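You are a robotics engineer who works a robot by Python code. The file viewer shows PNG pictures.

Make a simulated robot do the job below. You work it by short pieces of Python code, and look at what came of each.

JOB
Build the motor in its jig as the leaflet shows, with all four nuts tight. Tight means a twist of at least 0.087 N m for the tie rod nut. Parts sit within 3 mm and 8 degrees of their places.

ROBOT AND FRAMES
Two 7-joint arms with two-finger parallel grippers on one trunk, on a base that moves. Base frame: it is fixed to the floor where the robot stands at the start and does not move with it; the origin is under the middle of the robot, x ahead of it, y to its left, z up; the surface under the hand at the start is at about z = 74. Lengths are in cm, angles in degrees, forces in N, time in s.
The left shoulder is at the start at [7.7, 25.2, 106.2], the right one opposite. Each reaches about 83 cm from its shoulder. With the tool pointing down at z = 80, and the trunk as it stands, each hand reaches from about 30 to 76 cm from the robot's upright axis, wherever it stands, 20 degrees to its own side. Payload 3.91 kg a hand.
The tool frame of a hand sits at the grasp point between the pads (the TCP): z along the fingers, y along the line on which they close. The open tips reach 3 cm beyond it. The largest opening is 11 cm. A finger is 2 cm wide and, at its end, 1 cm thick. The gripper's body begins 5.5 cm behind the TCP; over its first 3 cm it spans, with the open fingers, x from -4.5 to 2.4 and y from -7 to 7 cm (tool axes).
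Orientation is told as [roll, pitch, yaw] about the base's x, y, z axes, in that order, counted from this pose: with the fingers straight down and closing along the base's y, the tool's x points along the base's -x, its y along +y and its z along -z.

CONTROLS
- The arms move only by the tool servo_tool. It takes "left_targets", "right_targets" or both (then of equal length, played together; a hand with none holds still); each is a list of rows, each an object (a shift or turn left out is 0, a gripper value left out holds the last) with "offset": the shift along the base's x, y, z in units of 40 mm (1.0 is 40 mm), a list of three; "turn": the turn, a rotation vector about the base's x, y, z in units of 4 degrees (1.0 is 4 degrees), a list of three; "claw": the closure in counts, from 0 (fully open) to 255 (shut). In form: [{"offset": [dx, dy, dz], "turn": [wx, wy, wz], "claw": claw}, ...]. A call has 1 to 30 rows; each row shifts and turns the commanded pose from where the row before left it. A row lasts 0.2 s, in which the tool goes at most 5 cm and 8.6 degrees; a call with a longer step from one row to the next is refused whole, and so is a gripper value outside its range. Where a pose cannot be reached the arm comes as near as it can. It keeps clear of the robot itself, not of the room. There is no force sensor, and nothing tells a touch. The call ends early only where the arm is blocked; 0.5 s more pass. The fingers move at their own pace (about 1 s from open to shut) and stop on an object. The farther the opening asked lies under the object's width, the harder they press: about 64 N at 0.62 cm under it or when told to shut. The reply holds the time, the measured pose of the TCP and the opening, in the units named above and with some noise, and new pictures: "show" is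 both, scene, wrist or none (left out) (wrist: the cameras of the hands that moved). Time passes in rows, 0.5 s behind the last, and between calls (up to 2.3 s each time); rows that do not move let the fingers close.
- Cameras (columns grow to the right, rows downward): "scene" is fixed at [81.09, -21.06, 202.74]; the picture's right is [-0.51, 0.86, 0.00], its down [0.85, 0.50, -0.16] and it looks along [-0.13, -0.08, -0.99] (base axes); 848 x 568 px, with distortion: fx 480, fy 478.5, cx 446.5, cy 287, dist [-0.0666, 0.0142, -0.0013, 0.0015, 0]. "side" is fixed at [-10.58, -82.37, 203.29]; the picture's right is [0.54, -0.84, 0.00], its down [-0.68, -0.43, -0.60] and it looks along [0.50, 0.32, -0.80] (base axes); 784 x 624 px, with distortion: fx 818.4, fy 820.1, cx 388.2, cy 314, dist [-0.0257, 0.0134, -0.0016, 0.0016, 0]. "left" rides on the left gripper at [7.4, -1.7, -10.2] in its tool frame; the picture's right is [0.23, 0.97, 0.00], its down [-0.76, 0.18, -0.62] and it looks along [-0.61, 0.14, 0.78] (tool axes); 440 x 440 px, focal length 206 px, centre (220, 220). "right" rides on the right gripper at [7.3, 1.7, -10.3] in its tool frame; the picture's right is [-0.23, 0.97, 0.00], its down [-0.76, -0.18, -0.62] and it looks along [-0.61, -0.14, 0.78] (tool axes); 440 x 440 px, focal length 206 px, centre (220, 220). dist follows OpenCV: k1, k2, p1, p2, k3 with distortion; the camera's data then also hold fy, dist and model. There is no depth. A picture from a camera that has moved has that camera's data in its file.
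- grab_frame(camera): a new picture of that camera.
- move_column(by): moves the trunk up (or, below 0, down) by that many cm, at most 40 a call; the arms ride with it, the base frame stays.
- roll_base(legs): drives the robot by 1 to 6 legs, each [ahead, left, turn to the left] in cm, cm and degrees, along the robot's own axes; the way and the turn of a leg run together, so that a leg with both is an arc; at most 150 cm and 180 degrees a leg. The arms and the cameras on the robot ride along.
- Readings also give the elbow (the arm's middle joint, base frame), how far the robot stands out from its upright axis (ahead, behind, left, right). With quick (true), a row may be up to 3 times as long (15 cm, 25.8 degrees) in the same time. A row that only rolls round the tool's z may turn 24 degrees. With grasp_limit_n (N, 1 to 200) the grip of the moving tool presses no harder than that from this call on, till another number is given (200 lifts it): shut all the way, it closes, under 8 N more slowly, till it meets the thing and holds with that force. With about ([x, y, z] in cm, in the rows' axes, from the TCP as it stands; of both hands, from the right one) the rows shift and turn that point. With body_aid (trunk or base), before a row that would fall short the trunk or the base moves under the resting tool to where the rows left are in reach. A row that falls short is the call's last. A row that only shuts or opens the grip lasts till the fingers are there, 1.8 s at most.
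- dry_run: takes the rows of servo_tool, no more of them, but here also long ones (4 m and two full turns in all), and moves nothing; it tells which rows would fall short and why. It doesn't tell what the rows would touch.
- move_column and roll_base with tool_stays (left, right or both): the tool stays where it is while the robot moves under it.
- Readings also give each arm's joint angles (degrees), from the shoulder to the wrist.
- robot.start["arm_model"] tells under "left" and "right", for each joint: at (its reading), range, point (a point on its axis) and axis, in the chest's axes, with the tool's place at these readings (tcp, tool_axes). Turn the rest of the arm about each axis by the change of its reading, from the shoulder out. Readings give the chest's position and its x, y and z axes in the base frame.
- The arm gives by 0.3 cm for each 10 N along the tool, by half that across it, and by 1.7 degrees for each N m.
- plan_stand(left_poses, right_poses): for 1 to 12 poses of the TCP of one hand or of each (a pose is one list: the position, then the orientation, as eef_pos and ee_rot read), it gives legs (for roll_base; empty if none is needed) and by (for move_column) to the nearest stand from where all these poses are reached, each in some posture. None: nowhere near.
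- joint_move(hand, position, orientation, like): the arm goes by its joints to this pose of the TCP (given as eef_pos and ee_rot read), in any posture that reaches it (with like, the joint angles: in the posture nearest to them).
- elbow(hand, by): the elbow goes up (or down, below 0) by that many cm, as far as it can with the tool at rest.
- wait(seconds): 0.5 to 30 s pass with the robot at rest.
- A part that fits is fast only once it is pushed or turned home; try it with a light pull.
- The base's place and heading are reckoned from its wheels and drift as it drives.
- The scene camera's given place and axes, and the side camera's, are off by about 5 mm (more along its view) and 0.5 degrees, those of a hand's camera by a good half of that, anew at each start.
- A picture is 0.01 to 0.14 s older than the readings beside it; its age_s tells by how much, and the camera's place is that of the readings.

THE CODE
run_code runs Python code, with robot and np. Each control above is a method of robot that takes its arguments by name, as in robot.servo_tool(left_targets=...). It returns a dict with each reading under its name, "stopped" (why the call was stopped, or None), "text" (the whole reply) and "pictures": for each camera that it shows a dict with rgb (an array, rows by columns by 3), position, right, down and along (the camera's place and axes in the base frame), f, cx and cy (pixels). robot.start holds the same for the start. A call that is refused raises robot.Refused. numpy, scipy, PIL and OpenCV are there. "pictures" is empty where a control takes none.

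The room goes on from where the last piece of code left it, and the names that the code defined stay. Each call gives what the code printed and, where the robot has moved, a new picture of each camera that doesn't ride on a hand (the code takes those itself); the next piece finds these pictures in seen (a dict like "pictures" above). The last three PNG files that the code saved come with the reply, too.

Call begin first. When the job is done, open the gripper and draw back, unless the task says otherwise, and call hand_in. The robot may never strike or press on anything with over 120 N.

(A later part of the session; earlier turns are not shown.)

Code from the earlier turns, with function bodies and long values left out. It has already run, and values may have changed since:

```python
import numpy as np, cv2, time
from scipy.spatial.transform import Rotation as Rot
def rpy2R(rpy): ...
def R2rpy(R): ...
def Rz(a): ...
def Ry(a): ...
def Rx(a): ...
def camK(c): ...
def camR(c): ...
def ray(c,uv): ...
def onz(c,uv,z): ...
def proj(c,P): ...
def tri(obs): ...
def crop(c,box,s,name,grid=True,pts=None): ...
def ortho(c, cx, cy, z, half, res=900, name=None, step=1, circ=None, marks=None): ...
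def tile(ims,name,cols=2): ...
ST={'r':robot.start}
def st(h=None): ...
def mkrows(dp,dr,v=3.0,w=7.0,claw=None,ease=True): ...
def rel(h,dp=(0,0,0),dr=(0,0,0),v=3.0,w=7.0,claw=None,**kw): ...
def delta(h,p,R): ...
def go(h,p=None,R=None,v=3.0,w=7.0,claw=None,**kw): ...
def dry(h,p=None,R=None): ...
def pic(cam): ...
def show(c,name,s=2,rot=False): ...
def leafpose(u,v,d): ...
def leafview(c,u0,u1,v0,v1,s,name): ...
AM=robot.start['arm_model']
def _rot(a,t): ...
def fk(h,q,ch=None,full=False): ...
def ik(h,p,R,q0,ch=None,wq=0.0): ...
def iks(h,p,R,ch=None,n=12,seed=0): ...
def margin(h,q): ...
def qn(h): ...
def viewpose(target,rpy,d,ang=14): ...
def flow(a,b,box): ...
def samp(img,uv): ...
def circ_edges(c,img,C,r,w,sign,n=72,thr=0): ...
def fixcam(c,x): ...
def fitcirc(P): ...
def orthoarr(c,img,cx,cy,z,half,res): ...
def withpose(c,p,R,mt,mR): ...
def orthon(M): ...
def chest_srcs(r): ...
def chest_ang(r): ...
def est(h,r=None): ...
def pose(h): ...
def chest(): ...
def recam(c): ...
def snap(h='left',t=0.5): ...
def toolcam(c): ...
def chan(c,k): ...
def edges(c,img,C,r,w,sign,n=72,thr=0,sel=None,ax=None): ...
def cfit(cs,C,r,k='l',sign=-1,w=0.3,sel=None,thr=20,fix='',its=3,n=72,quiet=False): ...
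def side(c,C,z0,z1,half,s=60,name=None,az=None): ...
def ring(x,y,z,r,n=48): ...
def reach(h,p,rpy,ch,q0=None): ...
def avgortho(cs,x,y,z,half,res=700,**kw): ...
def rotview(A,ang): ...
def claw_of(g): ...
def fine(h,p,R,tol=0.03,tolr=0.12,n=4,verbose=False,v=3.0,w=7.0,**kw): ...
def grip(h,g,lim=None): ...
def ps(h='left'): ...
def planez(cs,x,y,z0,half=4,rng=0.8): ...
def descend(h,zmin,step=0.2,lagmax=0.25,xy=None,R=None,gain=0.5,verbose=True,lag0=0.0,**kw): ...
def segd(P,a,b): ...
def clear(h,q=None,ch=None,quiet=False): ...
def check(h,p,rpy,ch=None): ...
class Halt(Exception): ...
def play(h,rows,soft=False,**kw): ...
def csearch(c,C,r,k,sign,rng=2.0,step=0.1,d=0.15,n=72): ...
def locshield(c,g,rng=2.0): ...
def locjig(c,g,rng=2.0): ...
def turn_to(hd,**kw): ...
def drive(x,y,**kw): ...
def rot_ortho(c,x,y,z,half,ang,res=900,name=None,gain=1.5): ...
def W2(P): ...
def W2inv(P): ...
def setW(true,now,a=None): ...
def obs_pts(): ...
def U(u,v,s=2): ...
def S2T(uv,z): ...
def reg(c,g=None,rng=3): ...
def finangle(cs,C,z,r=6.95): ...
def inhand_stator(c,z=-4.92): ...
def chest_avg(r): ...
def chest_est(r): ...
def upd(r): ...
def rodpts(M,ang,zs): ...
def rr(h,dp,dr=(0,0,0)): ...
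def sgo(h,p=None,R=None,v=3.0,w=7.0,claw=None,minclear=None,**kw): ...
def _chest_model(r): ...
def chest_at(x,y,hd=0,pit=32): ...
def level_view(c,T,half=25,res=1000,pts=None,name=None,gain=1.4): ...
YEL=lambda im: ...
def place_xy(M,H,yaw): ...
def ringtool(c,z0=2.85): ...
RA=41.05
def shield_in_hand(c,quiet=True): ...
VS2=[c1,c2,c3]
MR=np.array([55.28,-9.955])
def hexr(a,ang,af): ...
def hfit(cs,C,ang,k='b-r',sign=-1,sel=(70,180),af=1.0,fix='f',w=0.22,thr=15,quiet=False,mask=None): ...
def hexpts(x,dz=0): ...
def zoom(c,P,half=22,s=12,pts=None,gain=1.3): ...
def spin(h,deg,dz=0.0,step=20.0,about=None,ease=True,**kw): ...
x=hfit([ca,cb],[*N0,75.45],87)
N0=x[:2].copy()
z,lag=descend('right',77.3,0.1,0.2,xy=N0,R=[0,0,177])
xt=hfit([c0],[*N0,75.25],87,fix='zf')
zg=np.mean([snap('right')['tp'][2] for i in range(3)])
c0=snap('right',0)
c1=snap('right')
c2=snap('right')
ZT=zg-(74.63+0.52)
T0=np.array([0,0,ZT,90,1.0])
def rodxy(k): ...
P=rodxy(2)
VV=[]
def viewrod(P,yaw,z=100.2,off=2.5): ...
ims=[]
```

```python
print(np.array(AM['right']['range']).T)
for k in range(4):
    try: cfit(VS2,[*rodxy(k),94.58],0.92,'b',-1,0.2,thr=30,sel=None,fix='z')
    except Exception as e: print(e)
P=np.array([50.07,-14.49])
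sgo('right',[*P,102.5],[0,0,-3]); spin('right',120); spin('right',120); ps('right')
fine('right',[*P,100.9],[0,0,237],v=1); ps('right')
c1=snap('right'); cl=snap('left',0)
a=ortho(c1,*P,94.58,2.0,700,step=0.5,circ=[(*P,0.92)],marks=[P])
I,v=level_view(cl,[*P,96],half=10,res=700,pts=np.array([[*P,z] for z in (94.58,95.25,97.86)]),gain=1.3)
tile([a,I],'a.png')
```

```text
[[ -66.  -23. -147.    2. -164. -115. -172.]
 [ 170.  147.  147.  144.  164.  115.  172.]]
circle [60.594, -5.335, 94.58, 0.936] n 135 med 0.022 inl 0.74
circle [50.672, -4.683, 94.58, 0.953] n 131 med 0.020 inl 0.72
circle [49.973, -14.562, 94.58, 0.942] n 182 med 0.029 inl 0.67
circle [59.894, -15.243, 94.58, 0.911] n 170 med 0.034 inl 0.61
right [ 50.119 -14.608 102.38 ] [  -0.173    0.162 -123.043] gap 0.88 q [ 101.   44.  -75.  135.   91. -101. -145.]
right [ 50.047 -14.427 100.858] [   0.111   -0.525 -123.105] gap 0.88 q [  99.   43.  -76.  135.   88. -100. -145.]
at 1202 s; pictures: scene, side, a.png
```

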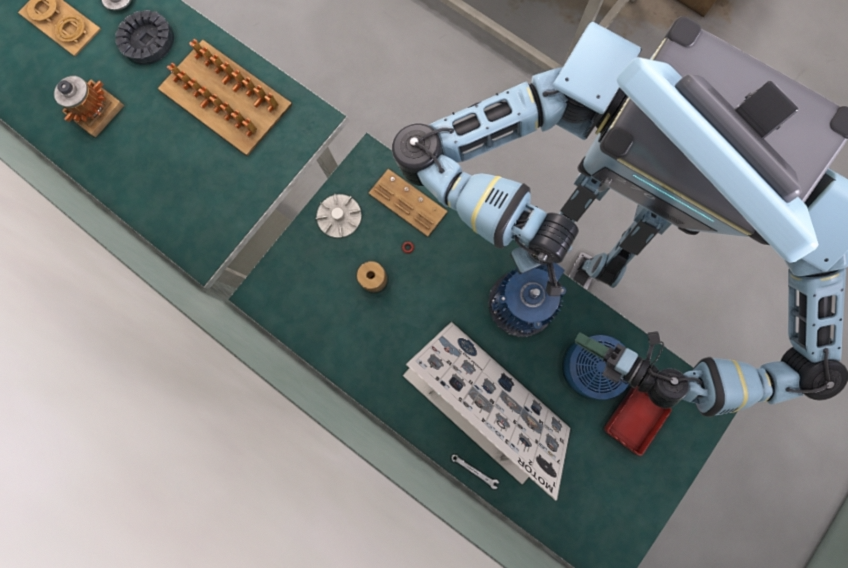

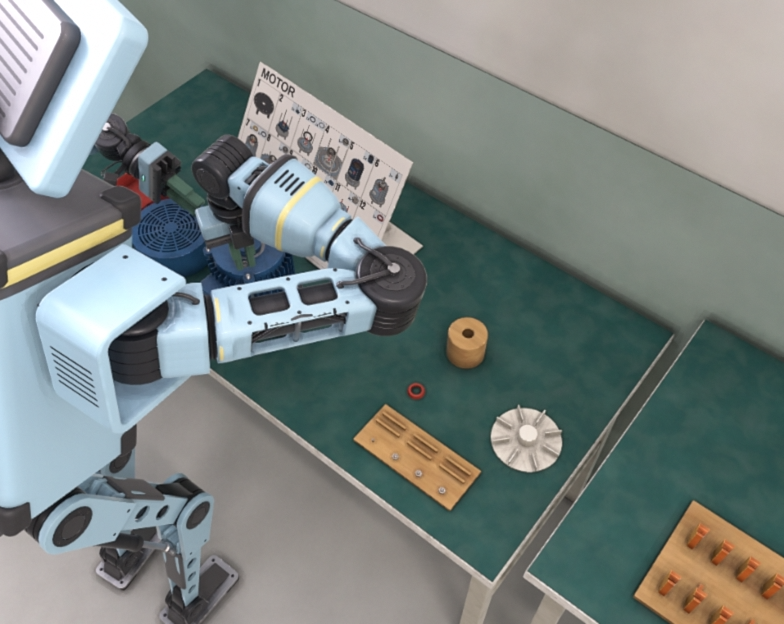

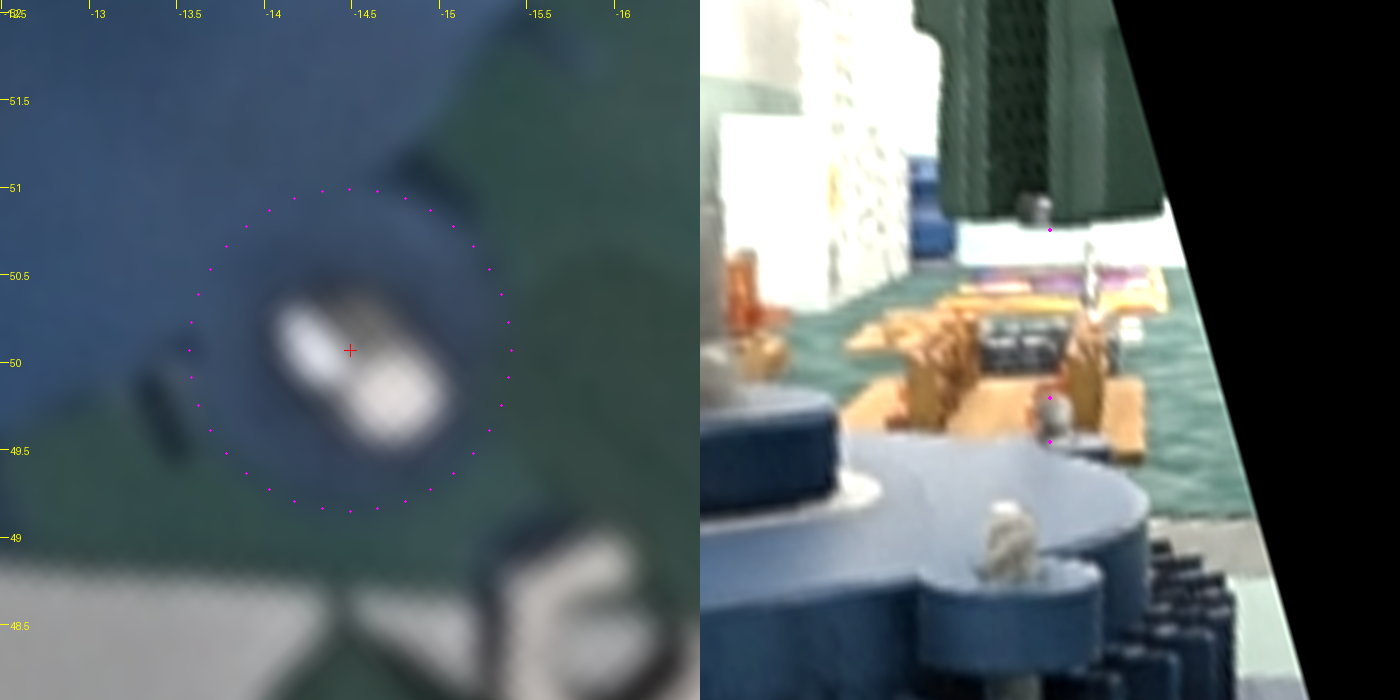

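```python
P=np.array([50.05,-14.51]); Y0=237
go('right',[*P,99.0],[0,0,Y0],v=0.7); fine('right',[*P,98.8],[0,0,Y0],n=3); ps('right')
z,lag=descend('right',97.6,0.08,0.17,xy=P,R=[0,0,Y0]); ps('right')
c1=snap('right'); cl=snap('left',0)
def sidez(cl,P,half=6,res=600): return level_view(cl,[*P,95.2],half=half,res=res,pts=np.array([[*P,z] for z in (94.58,95.25)]),gain=1.3)[0]
tile([zoom(toolcam(c1),[0,0,2.52],half=25,s=12,pts=hexpts(T0)),sidez(cl,P)],'a.png')
```

```text
right [ 50.08  -14.488  98.953] [   0.311   -0.002 -123.082] gap 0.88 q [  97.   44.  -78.  135.   84.  -99. -146.]
98.88(0.00|50.10,-14.48) 98.77(-0.02|50.17,-14.56) 98.68(-0.03|50.12,-14.49) 98.66(0.02|50.10,-14.48) 98.52(-0.03|49.99,-14.51) 98.43(-0.04|49.99,-14.51) 98.33(-0.06|49.98,-14.56) 98.20(-0.12|50.08,-14.50) 98.20(-0.03|50.08,-14.50) 98.11(-0.04|50.08,-14.49) 98.12(0.05|50.09,-14.49) 98.09(0.10|50.07,-14.53) 98.09(0.18|50.06,-14.48)
right [ 50.063 -14.478  98.089] [   0.112   -0.071 -122.848] gap 0.88 q [  96.   44.  -79.  135.   83.  -98. -146.]
at 1211 s; pictures: scene, side, a.png
```

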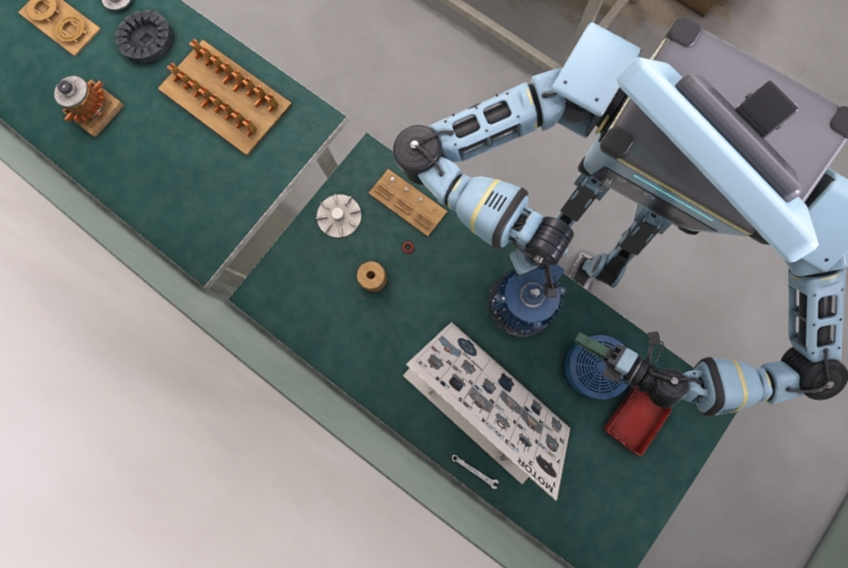

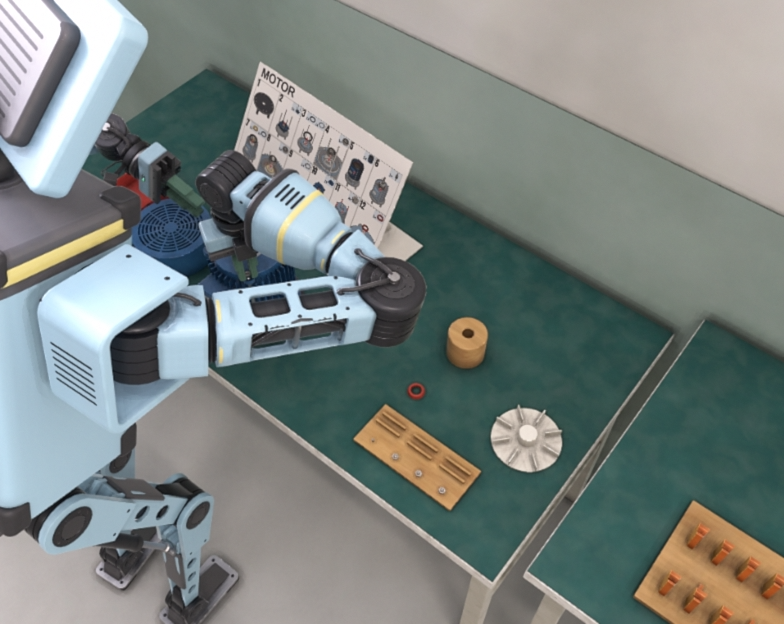

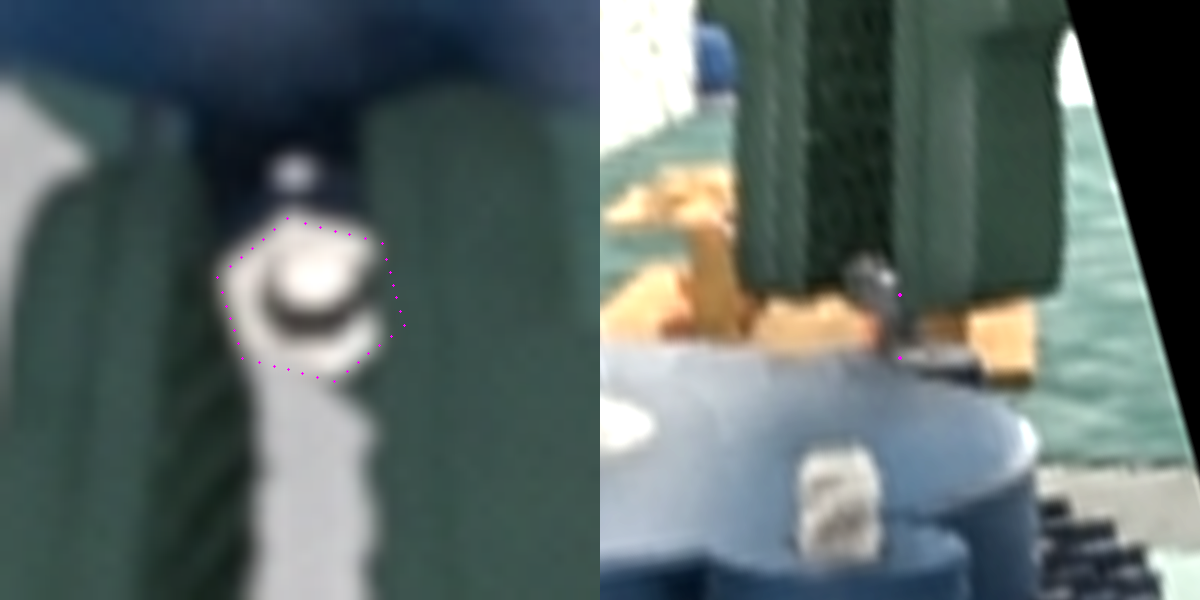

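```python
def pz(h='right',n=2):
    out=[pose(h)[0]]
    for i in range(n): upd(robot.wait(seconds=0.5)); out.append(pose(h)[0])
    return np.mean(out,0)
def line(h='right'):
    p,R=pose(h); e=R2rpy(R); print('%.2f %.2f %.3f | %.2f %.2f %.1f | gap %.2f q7 %.0f'%(*p,*e,ST['r'][h+'_finger_gap'],qn(h)[6]))
line()
for i in range(5):
    spin('right',-60,step=12); line()
c1=snap('right'); cl=snap('left',0)
tile([zoom(toolcam(c1),[0,0,2.52],half=25,s=12,pts=hexpts(T0)),sidez(cl,P)],'a.png')
```

```text
50.10 -14.48 98.131 | 0.19 -0.02 -122.9 | gap 0.88 q7 -146
50.03 -14.49 98.048 | -0.01 0.14 177.2 | gap 0.88 q7 -86
50.06 -14.52 98.067 | -0.51 0.20 116.9 | gap 0.88 q7 -27
50.05 -14.50 98.029 | -0.06 -0.03 57.0 | gap 0.88 q7 33
50.02 -14.43 97.973 | -0.20 -0.07 -3.3 | gap 0.88 q7 94
50.05 -14.49 97.936 | 0.10 0.03 -63.0 | gap 0.88 q7 153
at 1219 s; pictures: scene, side, a.png
```

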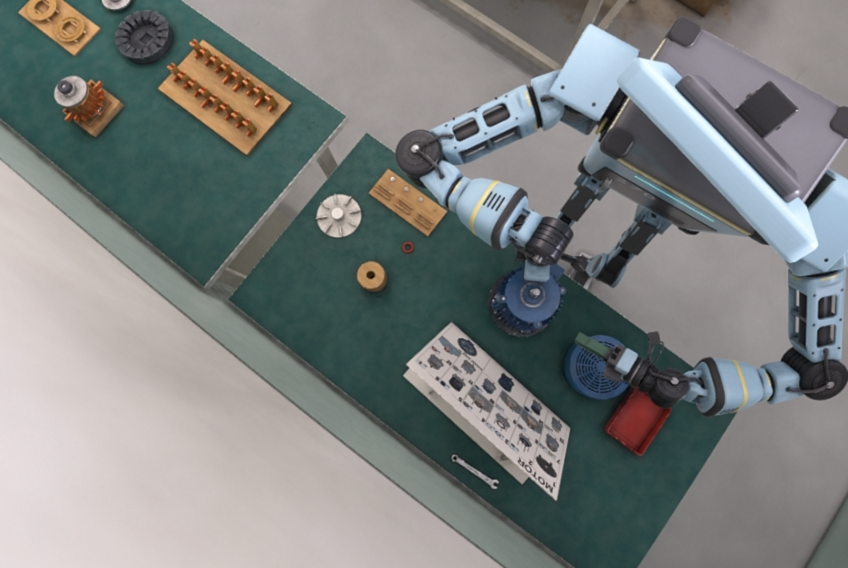

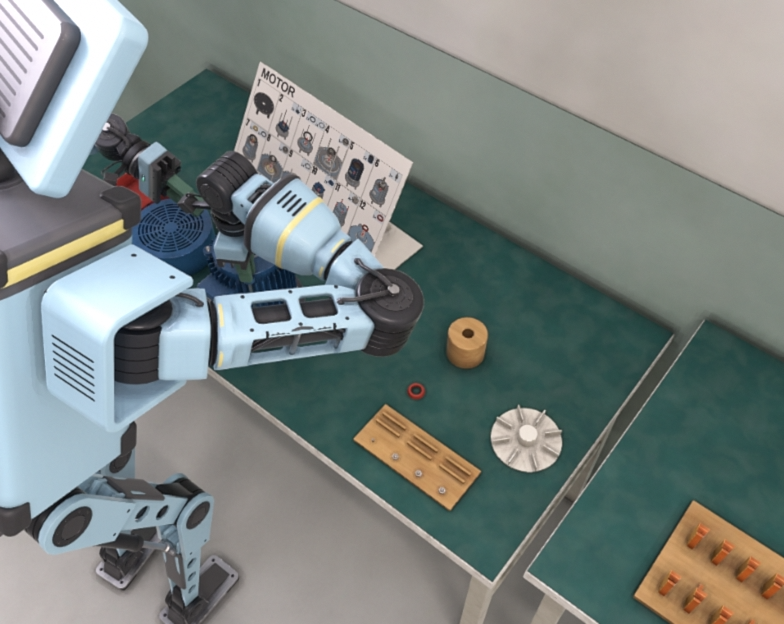

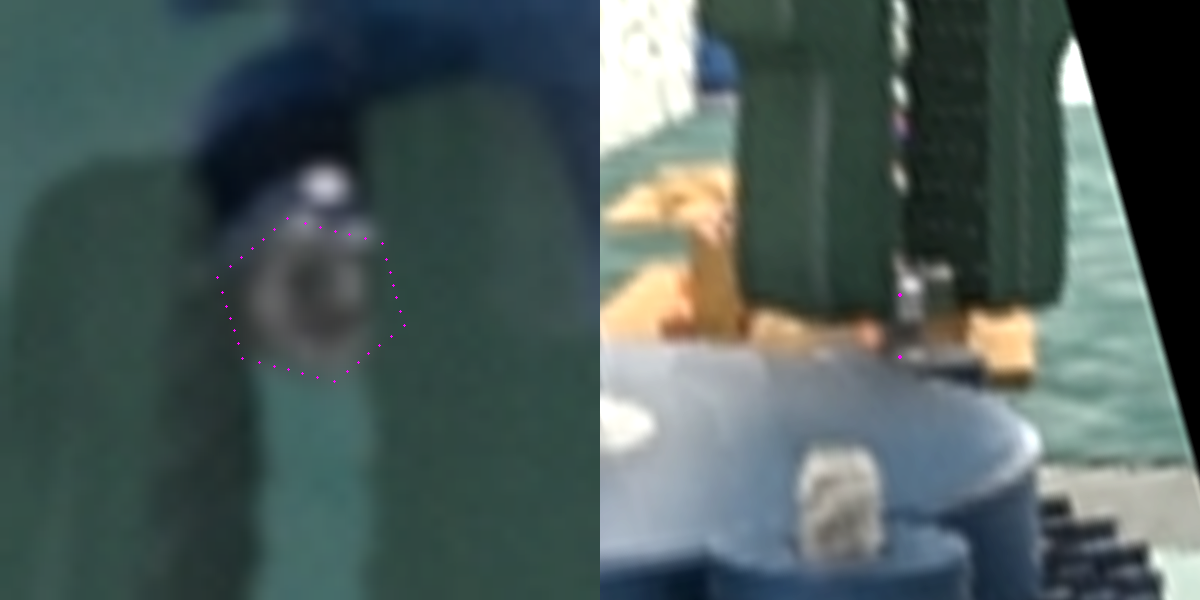

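```python
print(pz())
for i in range(3):
    rel('right',[0,0,0.1]); print(pz(n=1))
cl=snap('left',0); c1=snap('right',0)
rel('right',[0,0,-0.22]); print(pz())
tile([zoom(toolcam(c1),[0,0,2.52],half=25,s=12,pts=hexpts(T0)),sidez(cl,P)],'a.png')
```

```text
[ 50.075 -14.472  97.98 ]
[ 50.042 -14.47   97.967]
[ 50.04  -14.47   97.956]
[ 50.017 -14.464  97.952]
[ 50.075 -14.47   97.978]
at 1224 s; pictures: scene, side, a.png
```

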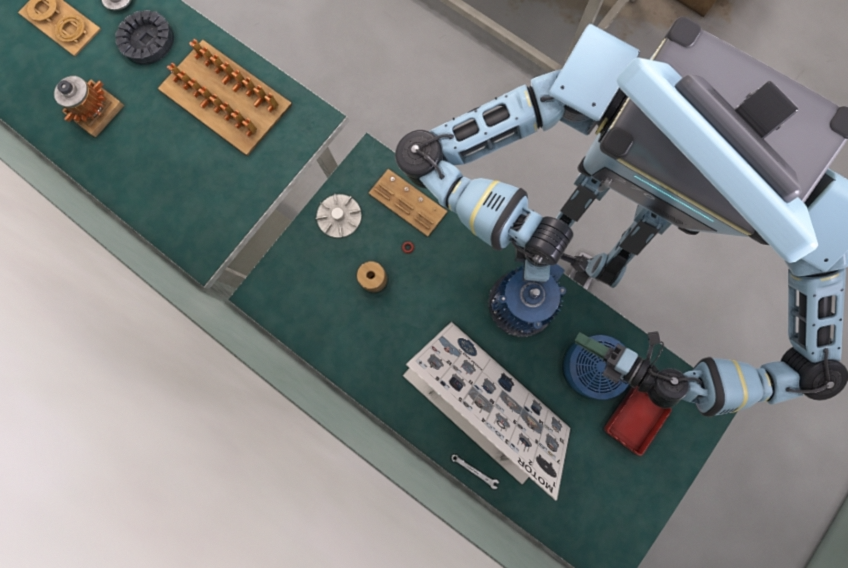

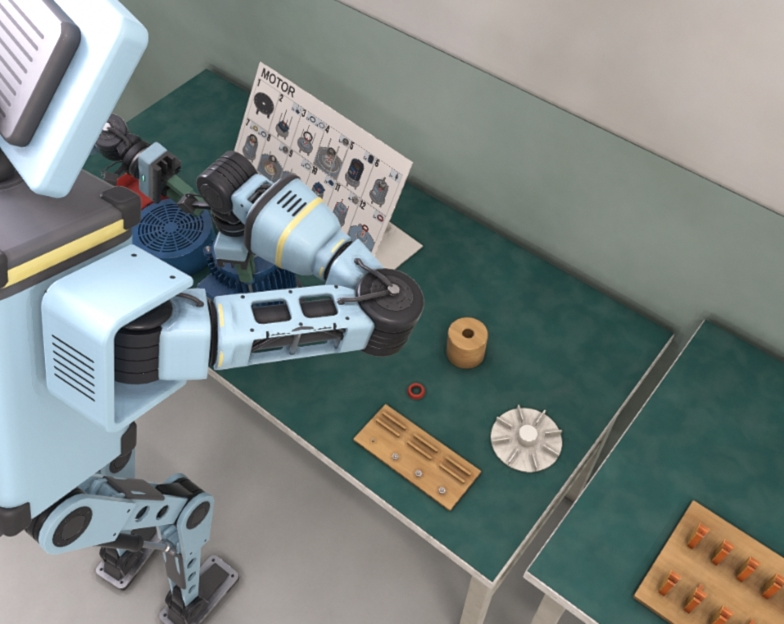

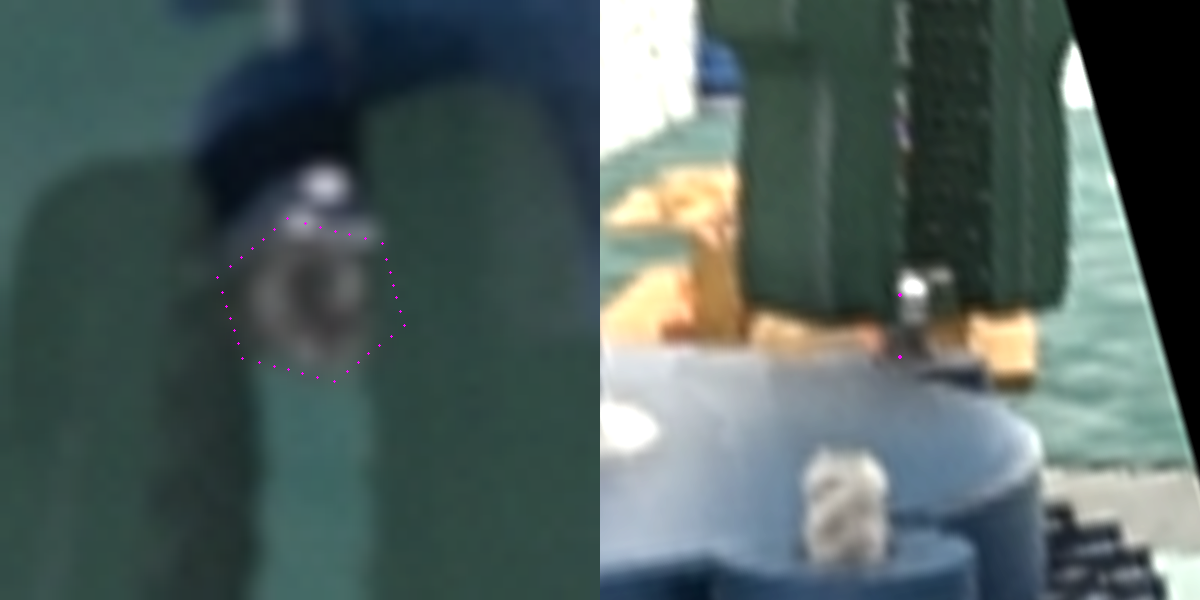

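```python
def regrip(P,z,yaw,lim=20,h='right'):
    grip(h,2.0,lim)
    y0=R2rpy(pose(h)[1])[2]; q7=qn(h)[6]
    d=(yaw-y0)%360
    if d>330: d-=360
    spin(h,d,step=22)
    fine(h,[*P,z],[0,0,yaw],tol=0.045,tolr=0.3,n=3)
    g=grip(h,0,lim); return g
def run_down(deg=300,piece=60,pitch=0.1,gmax=0.915,h='right',step=15):
    out=[]; done=0
    while done<deg-1e-6:
        d=min(piece,deg-done); spin(h,-d,dz=-pitch*d/360,step=step); done+=d
        p,R=pose(h); g=ST['r'][h+'_finger_gap']; out.append('%.1f:%.2f/%.2f'%(R2rpy(R)[2],p[2],g))
        if g>gmax: break
    print('   ',' '.join(out)); return done,g
zn=97.96-3.04
for i in range(2):
    g=regrip(P,zn+3.10,237); line(); z0=pz()[2]
    if i==0: c0=snap('right',0)
    assert abs(g-0.88)<0.04
    done,g=run_down(); z1=pz()[2]; print('sank',z0-z1); zn-=0.1*done/360
    if done<300: break
c1=snap('right'); cl=snap('left',0)
tile([zoom(toolcam(c0),[0,0,2.52],half=25,s=12,pts=hexpts(T0)),zoom(toolcam(c1),[0,0,2.52],half=25,s=12,pts=hexpts(T0)),sidez(cl,P)],'a.png',3)
```

```text
50.02 -14.55 97.961 | 0.04 -0.10 -123.1 | gap 0.91 q7 -146
    177.0:97.95/0.91 117.0:97.93/0.91 56.9:97.95/0.91 -3.3:97.90/0.91 -63.4:97.87/0.91
sank 0.09516151734968048
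50.01 -14.54 97.902 | 0.22 0.14 -122.8 | gap 0.92 q7 -146
Traceback (most recent call last):
  File "code151", line 20, in <module>
    assert abs(g-0.88)<0.04
           ^^^^^^^^^^^^^^^^
AssertionError
at 1246 s; pictures: scene, side
```

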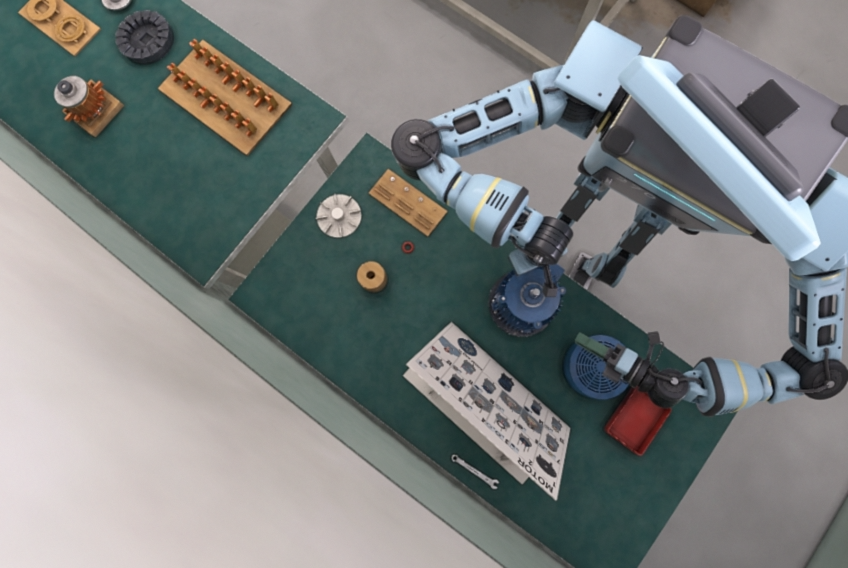

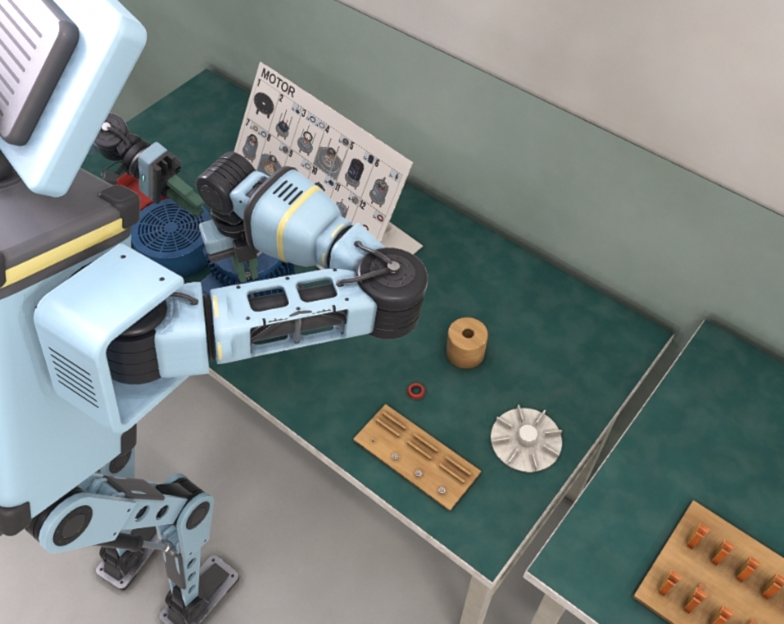

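```python
g=ST['r']['right_finger_gap']
done,g1=run_down(gmax=g+0.025); zn-=0.1*done/360; print(zn)
if done>=300:
    g=regrip(P,zn+3.10,237); line(); assert abs(g-0.9)<0.05
    done,g1=run_down(piece=30,gmax=g+0.025); zn-=0.1*done/360; print(zn)
c1=snap('right'); cl=snap('left',0)
tile([zoom(toolcam(c1),[0,0,2.58],half=25,s=12,pts=hexpts(T0)),sidez(cl,P)],'a.png',2)
```

```text
176.9:97.86/0.92 117.0:97.84/0.92 56.5:97.84/0.92 -2.9:97.83/0.91 -63.4:97.85/0.91
94.75333333333333
50.04 -14.50 97.988 | 0.04 -0.01 -123.1 | gap 0.91 q7 -146
    -153.2:97.93/0.91 176.8:97.91/0.91 146.5:97.96/0.91 116.8:97.94/0.91 86.6:97.91/0.91 57.0:97.93/0.91 26.8:97.90/0.91 -3.2:97.94/0.91 -33.3:97.96/0.91 -63.3:97.95/0.91
94.67
at 1270 s; pictures: scene, side, a.png
```

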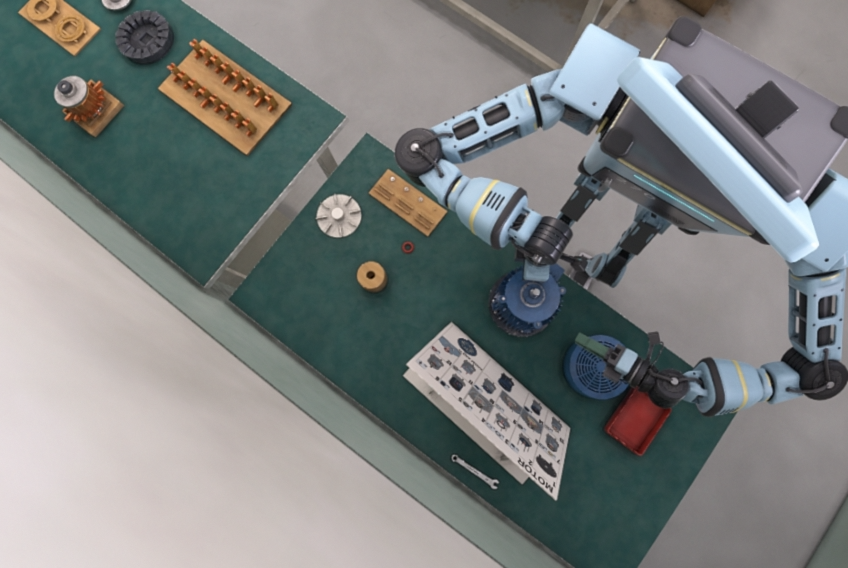

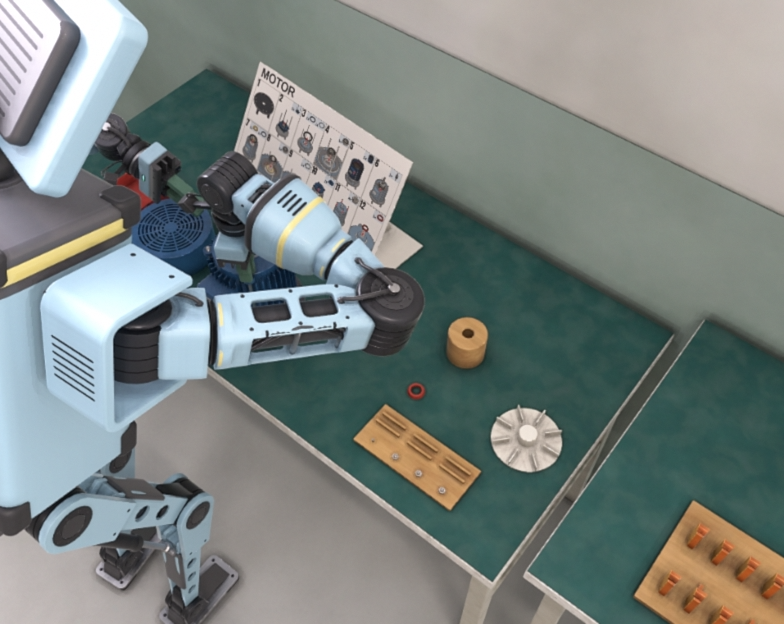

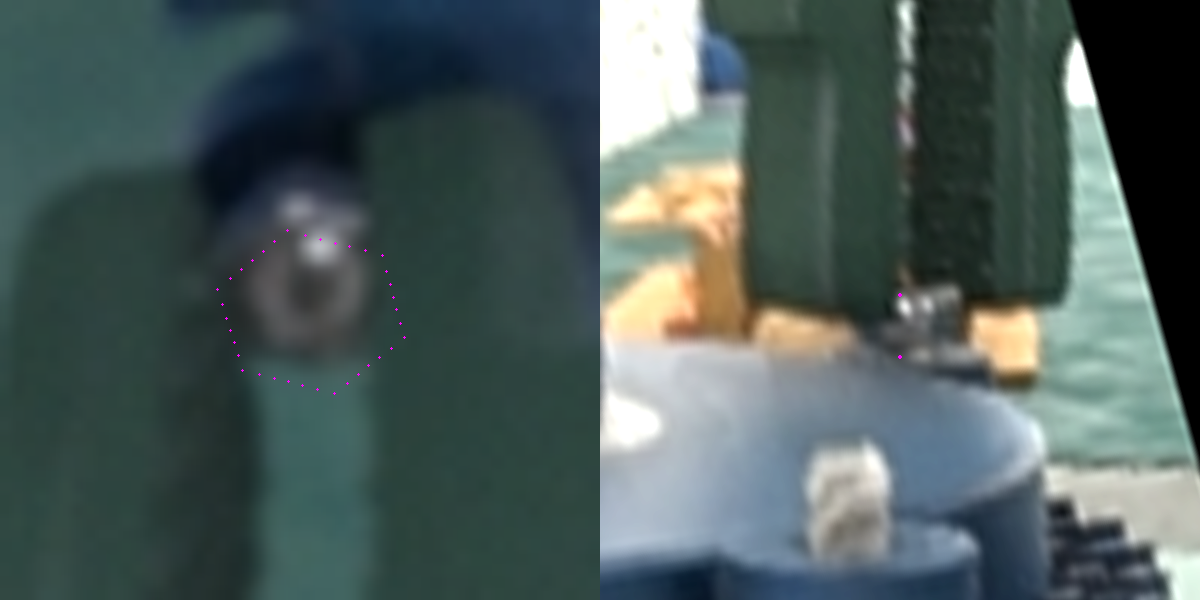

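```python
grip('right',2.0,20); rel('right',[0,0,2.5],v=1); spin('right',60); ps('right')
c1=snap('right'); cl=snap('left',0)
spin('right',180); c2=snap('right')
x=np.array([*P,95.15,87,1.0])
tile([zoom(c1,[*P,95.0],half=20,s=15,pts=np.array([[*P,z] for z in (94.56,95.25)])),zoom(c2,[*P,95.0],half=20,s=15,pts=np.array([[*P,z] for z in (94.56,95.25)])),sidez(cl,P,4)],'a.png',3)
```

```text
right [ 49.917 -14.539 100.389] [-0.215  0.2   -3.002] gap 2.05 q [  96.   43.  -74.  135.   87. -102.   95.]
at 1278 s; pictures: scene, side, a.png
```

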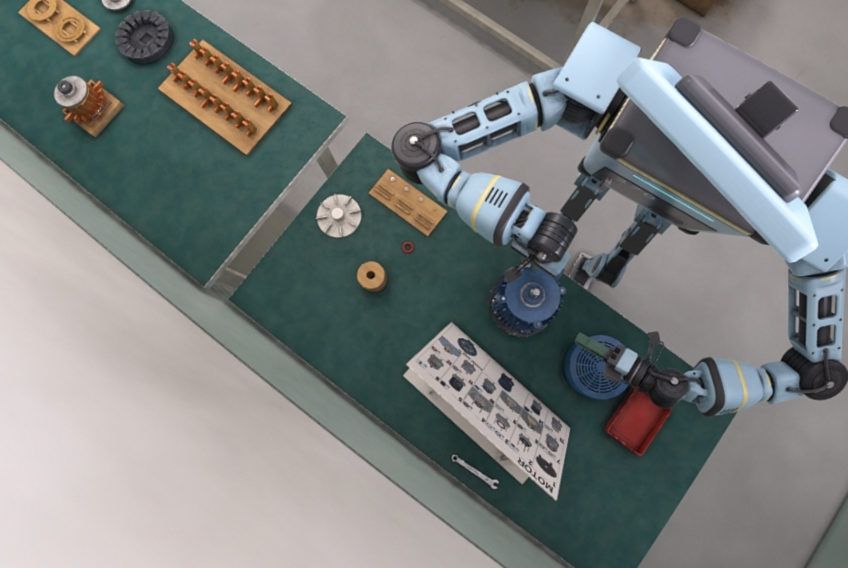

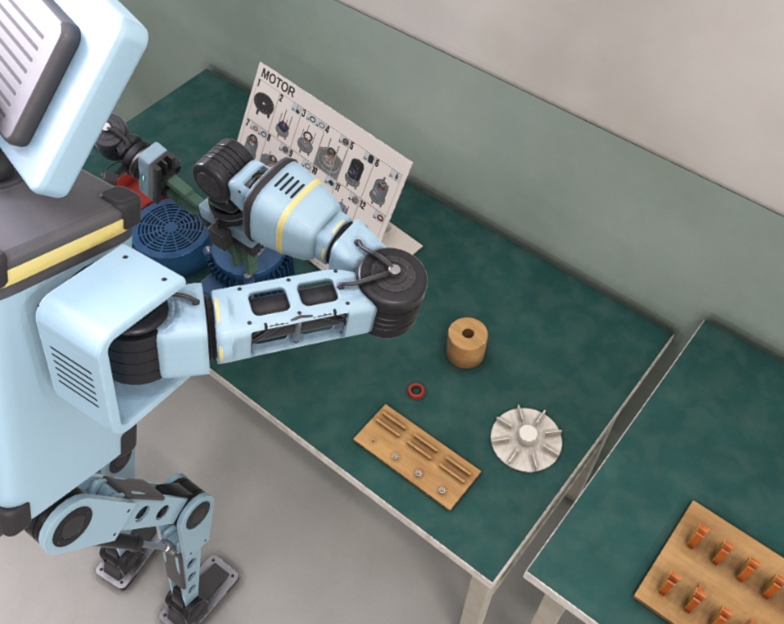

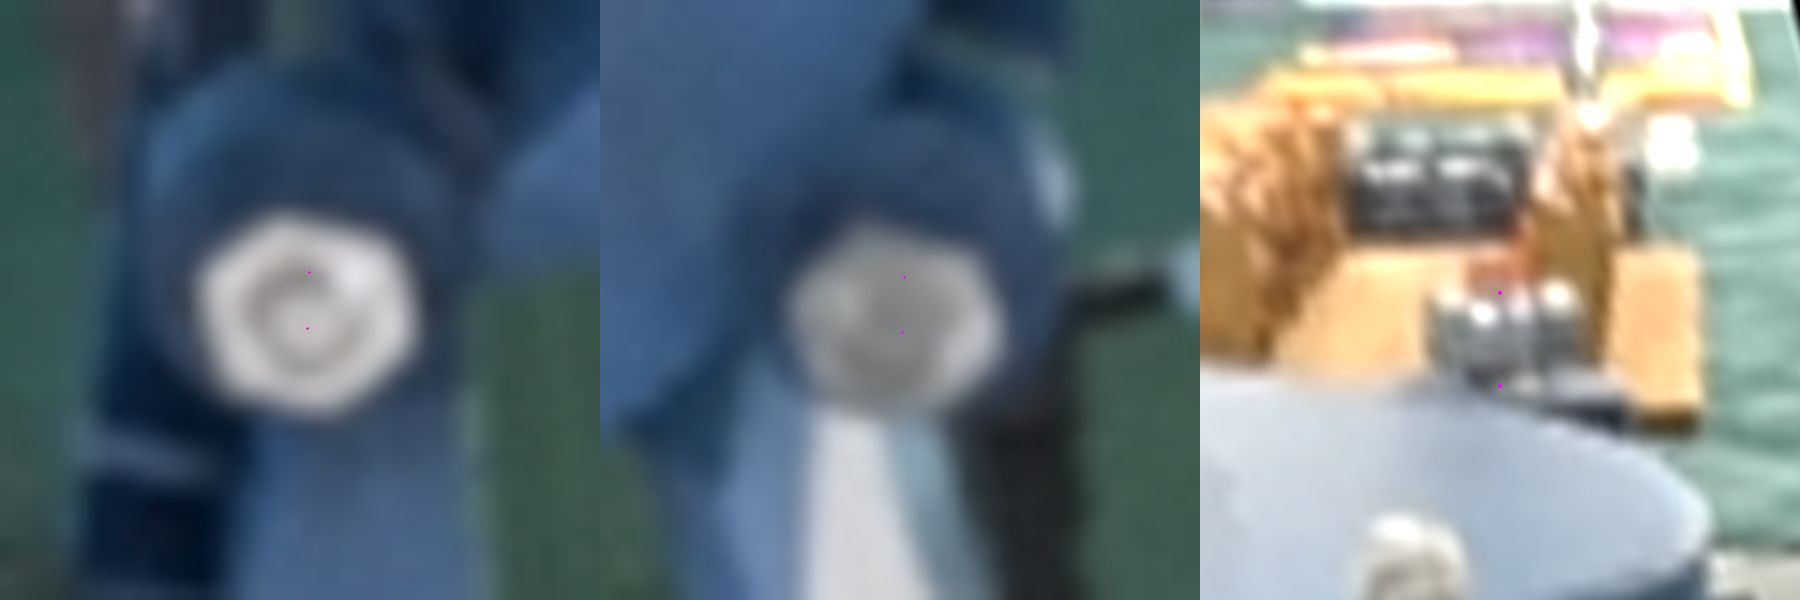

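```python
def settle(P,z,yaw,h='right',tol=0.04,n=4):
    for i in range(n+1):
        ps_=[pose(h)]
        for j in range(2): upd(robot.wait(seconds=0.5)); ps_.append(pose(h))
        p=np.mean([a for a,b in ps_],0); dr=np.mean([np.degrees(Rot.from_matrix(rpy2R([0,0,yaw])@b.T).as_rotvec()) for a,b in ps_],0)
        dp=np.r_[P,z]-p
        if (np.abs(dp).max()<tol and np.abs(dr).max()<0.3) or i==n: break
        dp=np.where(np.abs(dp)<0.02,0,dp); dr=np.where(np.abs(dr)<0.15,0,dr)
        rel(h,dp*0.8,dr*0.8)
    return p
def regrip(P,z,yaw,lim=20,h='right',opened=False):
    if not opened: grip(h,2.0,lim)
    y0=R2rpy(pose(h)[1])[2]; d=(yaw-y0)%360
    if d>330: d-=360
    if abs(d)>1: spin(h,d,step=22)
    p=pose(h)[0]
    if p[2]-z>0.4: rel(h,[*(P-p[:2]),z+0.15-p[2]],v=0.8)
    p=settle(P,z,yaw,h); g=grip(h,0,lim); print('   regrip at',p.round(2),'gap',g); return g
g=regrip(P,97.80,237,opened=True); assert abs(g-0.9)<0.05
done,g1=run_down(piece=30,gmax=g+0.025)
if done>=300:
    g=regrip(P,97.72,237); assert abs(g-0.9)<0.05
    done,g1=run_down(piece=20,gmax=g+0.025)
c1=snap('right'); cl=snap('left',0)
tile([zoom(toolcam(c1),[0,0,2.58],half=25,s=12,pts=hexpts(T0)),sidez(cl,P)],'a.png',2)
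```

```text
regrip at [ 50.16 -14.52  97.73] gap 0.95
    -153.4:97.72/0.95 176.3:97.72/0.95 146.5:97.72/0.95 116.5:97.71/0.95 86.6:97.72/0.95 56.6:97.74/0.95 26.8:97.68/0.95 -3.0:97.67/0.95 -33.5:97.70/0.95 -63.3:97.73/0.95
   regrip at [ 50.07 -14.47  97.75] gap 0.91
    -143.0:97.72/0.91 -162.9:97.67/0.91 177.1:97.69/0.91 156.9:97.69/0.91 137.1:97.68/0.91 117.1:97.71/0.91 97.1:97.64/0.91 76.9:97.68/0.91 56.9:97.68/0.91 37.3:97.74/0.91 16.9:97.71/0.91 -3.0:97.72/0.91 -23.2:97.73/0.91 -43.0:97.67/0.91 -63.0:97.75/0.91
at 1322 s; pictures: scene, side, a.png
```

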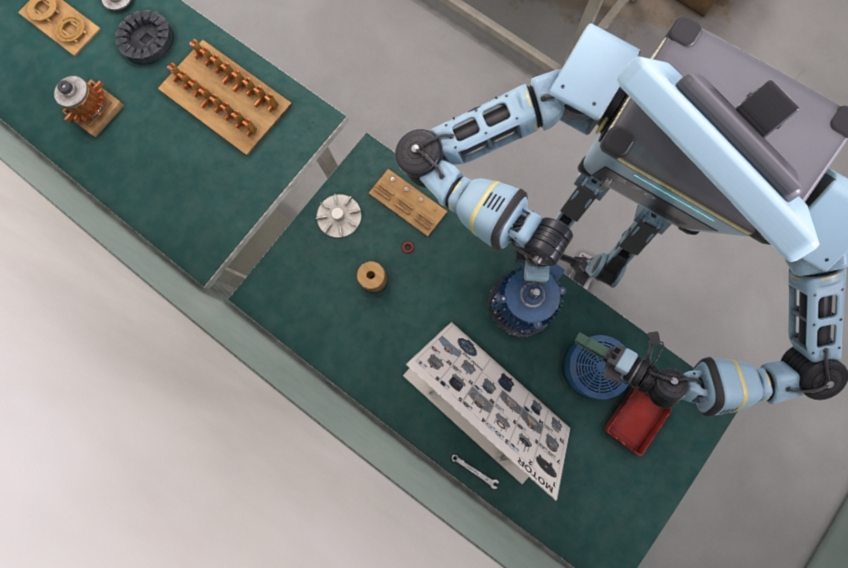

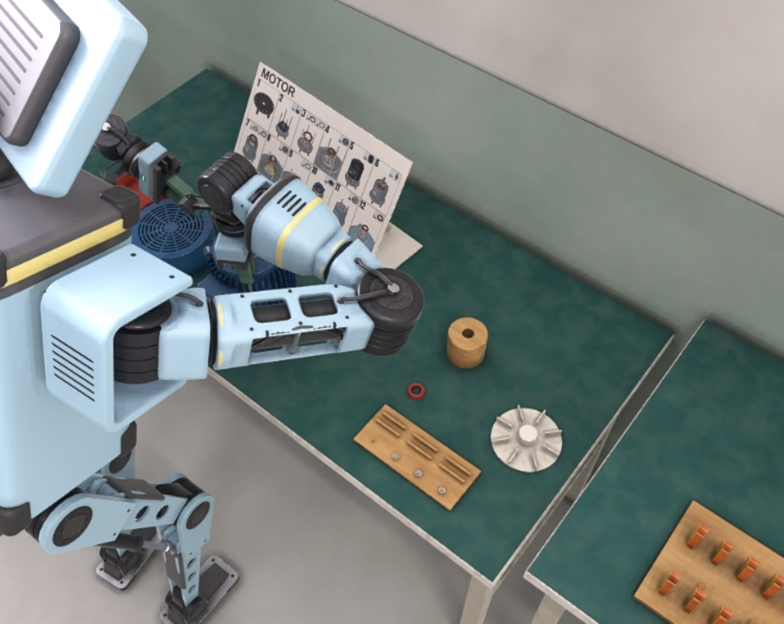

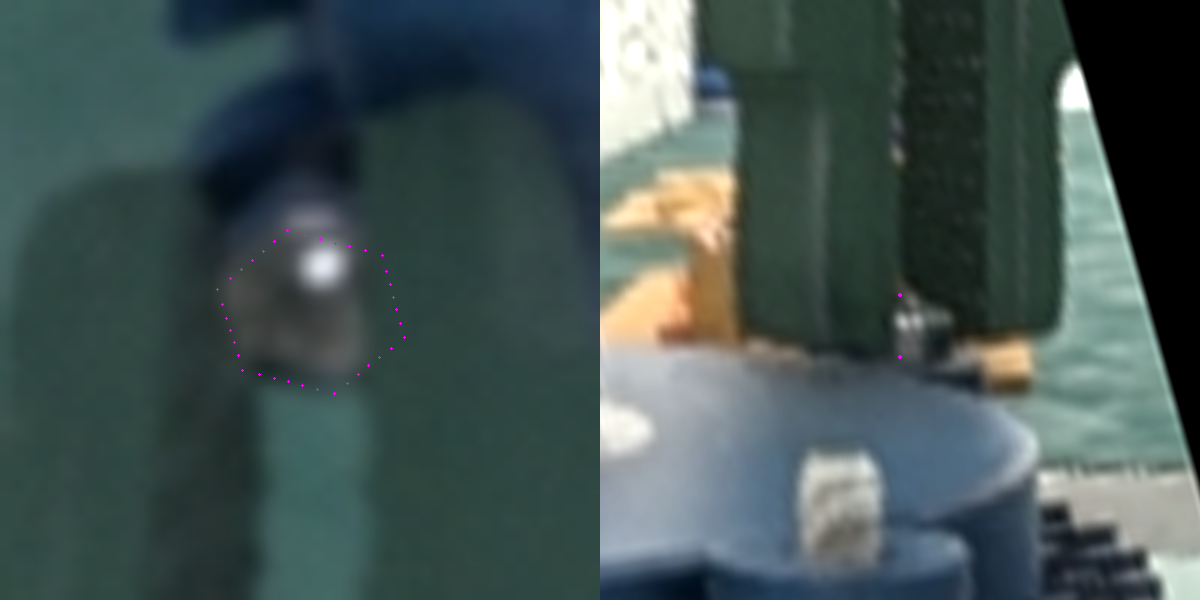

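```python
def run_fine(deg=300,piece=15,pitch=0.1,dg=0.025,lagmax=0.55,h='right',step=8):
    out=[]; done=0; g0=ST['r'][h+'_finger_gap']; ys=[R2rpy(pose(h)[1])[2]]
    upd(robot.wait(seconds=0.5)); ys.append(R2rpy(pose(h)[1])[2]); y0=ys[0]+((ys[1]-ys[0]+180)%360-180)/2; lag=0
    while done<deg-1e-6:
        d=min(piece,deg-done); spin(h,-d,dz=-pitch*d/360,step=step); done+=d
        p,R=pose(h); g=ST['r'][h+'_finger_gap']; lag=(R2rpy(R)[2]-(y0-done)+180)%360-180; out.append('%d:%.1f/%.2f/%.2f'%(done,lag,p[2],g))
        if g>g0+dg or lag>lagmax: break
    print('   ',' '.join(out)); return done,g,lag
g=regrip(P,97.72,237); assert abs(g-0.92)<0.05
done,g1,lag=run_fine(pitch=0.05)
c1=snap('right'); cl=snap('left',0)
tile([zoom(toolcam(c1),[0,0,2.58],half=25,s=12,pts=hexpts(T0)),sidez(cl,P)],'a.png',2)
```

```text
regrip at [ 50.06 -14.54  97.69] gap 0.93
    15:-0.0/97.72/0.93 30:-0.0/97.69/0.94 45:0.2/97.71/0.94 60:0.1/97.66/0.94 75:0.2/97.68/0.98
at 1340 s; pictures: scene, side, a.png
```

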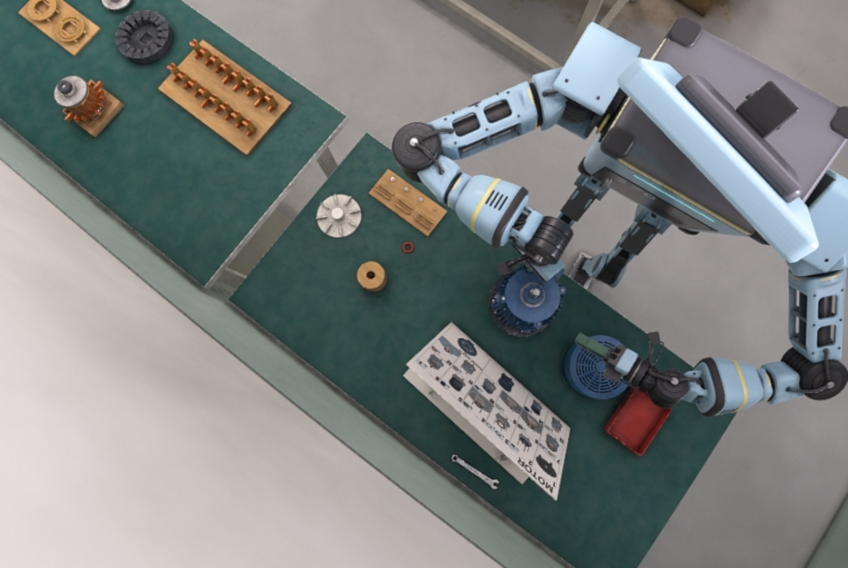

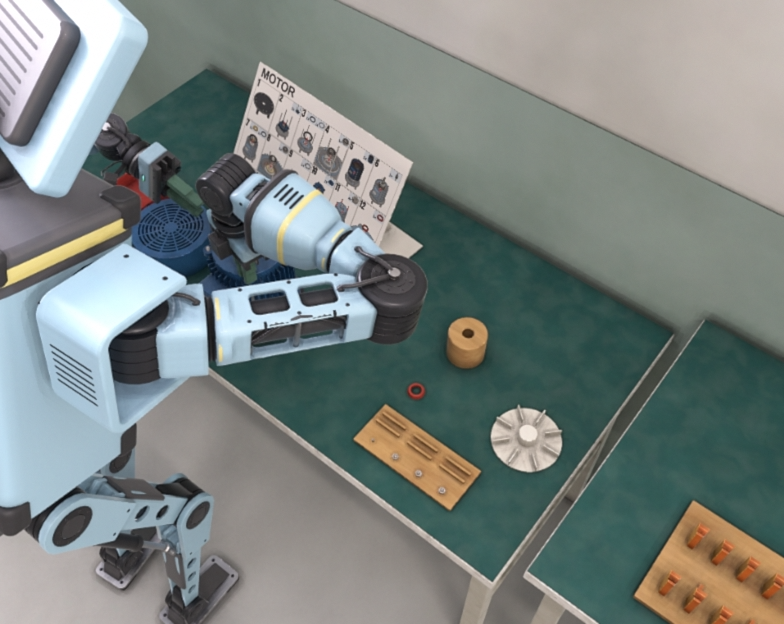

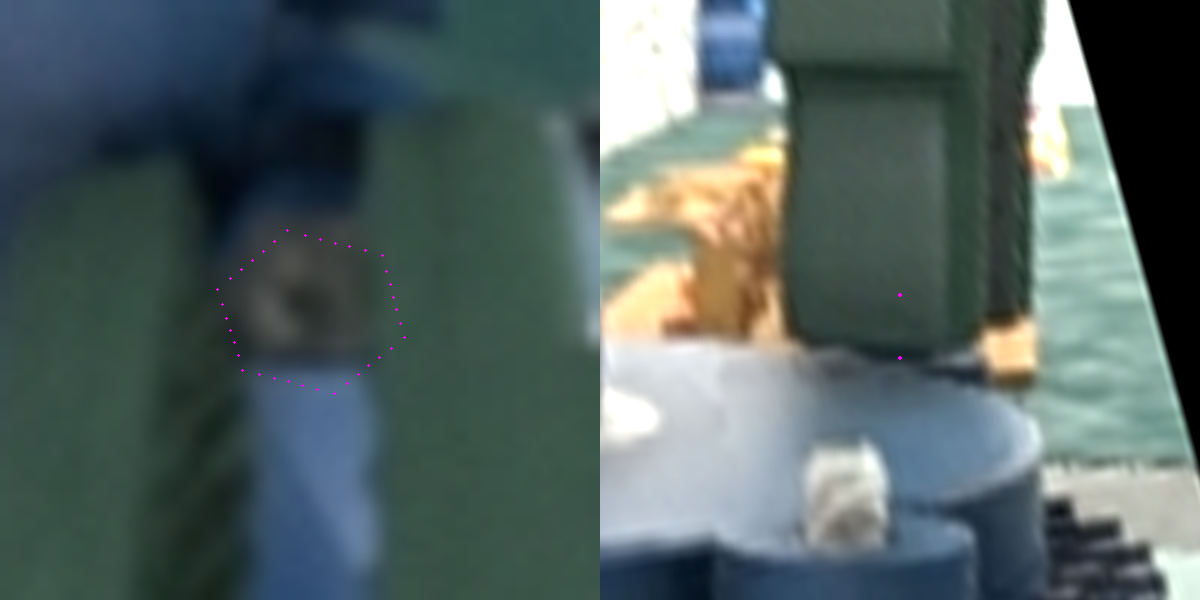

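```python
def yawavg(h='right',n=3):
    ys=[]
    for i in range(n):
        if i: upd(robot.wait(seconds=0.5))
        ys.append(R2rpy(pose(h)[1])[2]); ys.append(ST['r'][h+'_ee_rot'][2])
    ys=np.array(ys); return ys[0]+np.mean((ys-ys[0]+180)%360-180)
ya=yawavg(); print('yaw',ya,'cmd',237-75)
print(grip('right',0,45)); print(yawavg()-162)
done=0
for i in range(8):
    spin('right',-5); done+=5
    y=yawavg(); g=ST['r']['right_finger_gap']; print(done,'lag %.2f gap %.2f z %.2f'%((y-(162-done)+180)%360-180,g,pose('right')[0][2]))
    if g>1.0: break
c1=snap('right')
zoom(toolcam(c1),[0,0,2.58],half=25,s=12,gain=2).save('a.png')
```

```text
yaw 162.12802016085956 cmd 162
0.96
0.14800499213782814
5 lag 0.12 gap 0.93 z 97.70
10 lag 0.29 gap 0.92 z 97.74
15 lag 0.18 gap 0.93 z 97.68
20 lag 0.38 gap 0.92 z 97.74
25 lag 0.42 gap 0.93 z 97.72
30 lag 0.37 gap 0.92 z 97.71
35 lag 0.20 gap 0.92 z 97.71
40 lag 0.42 gap 0.92 z 97.70
at 1357 s; pictures: scene, side, a.png
```

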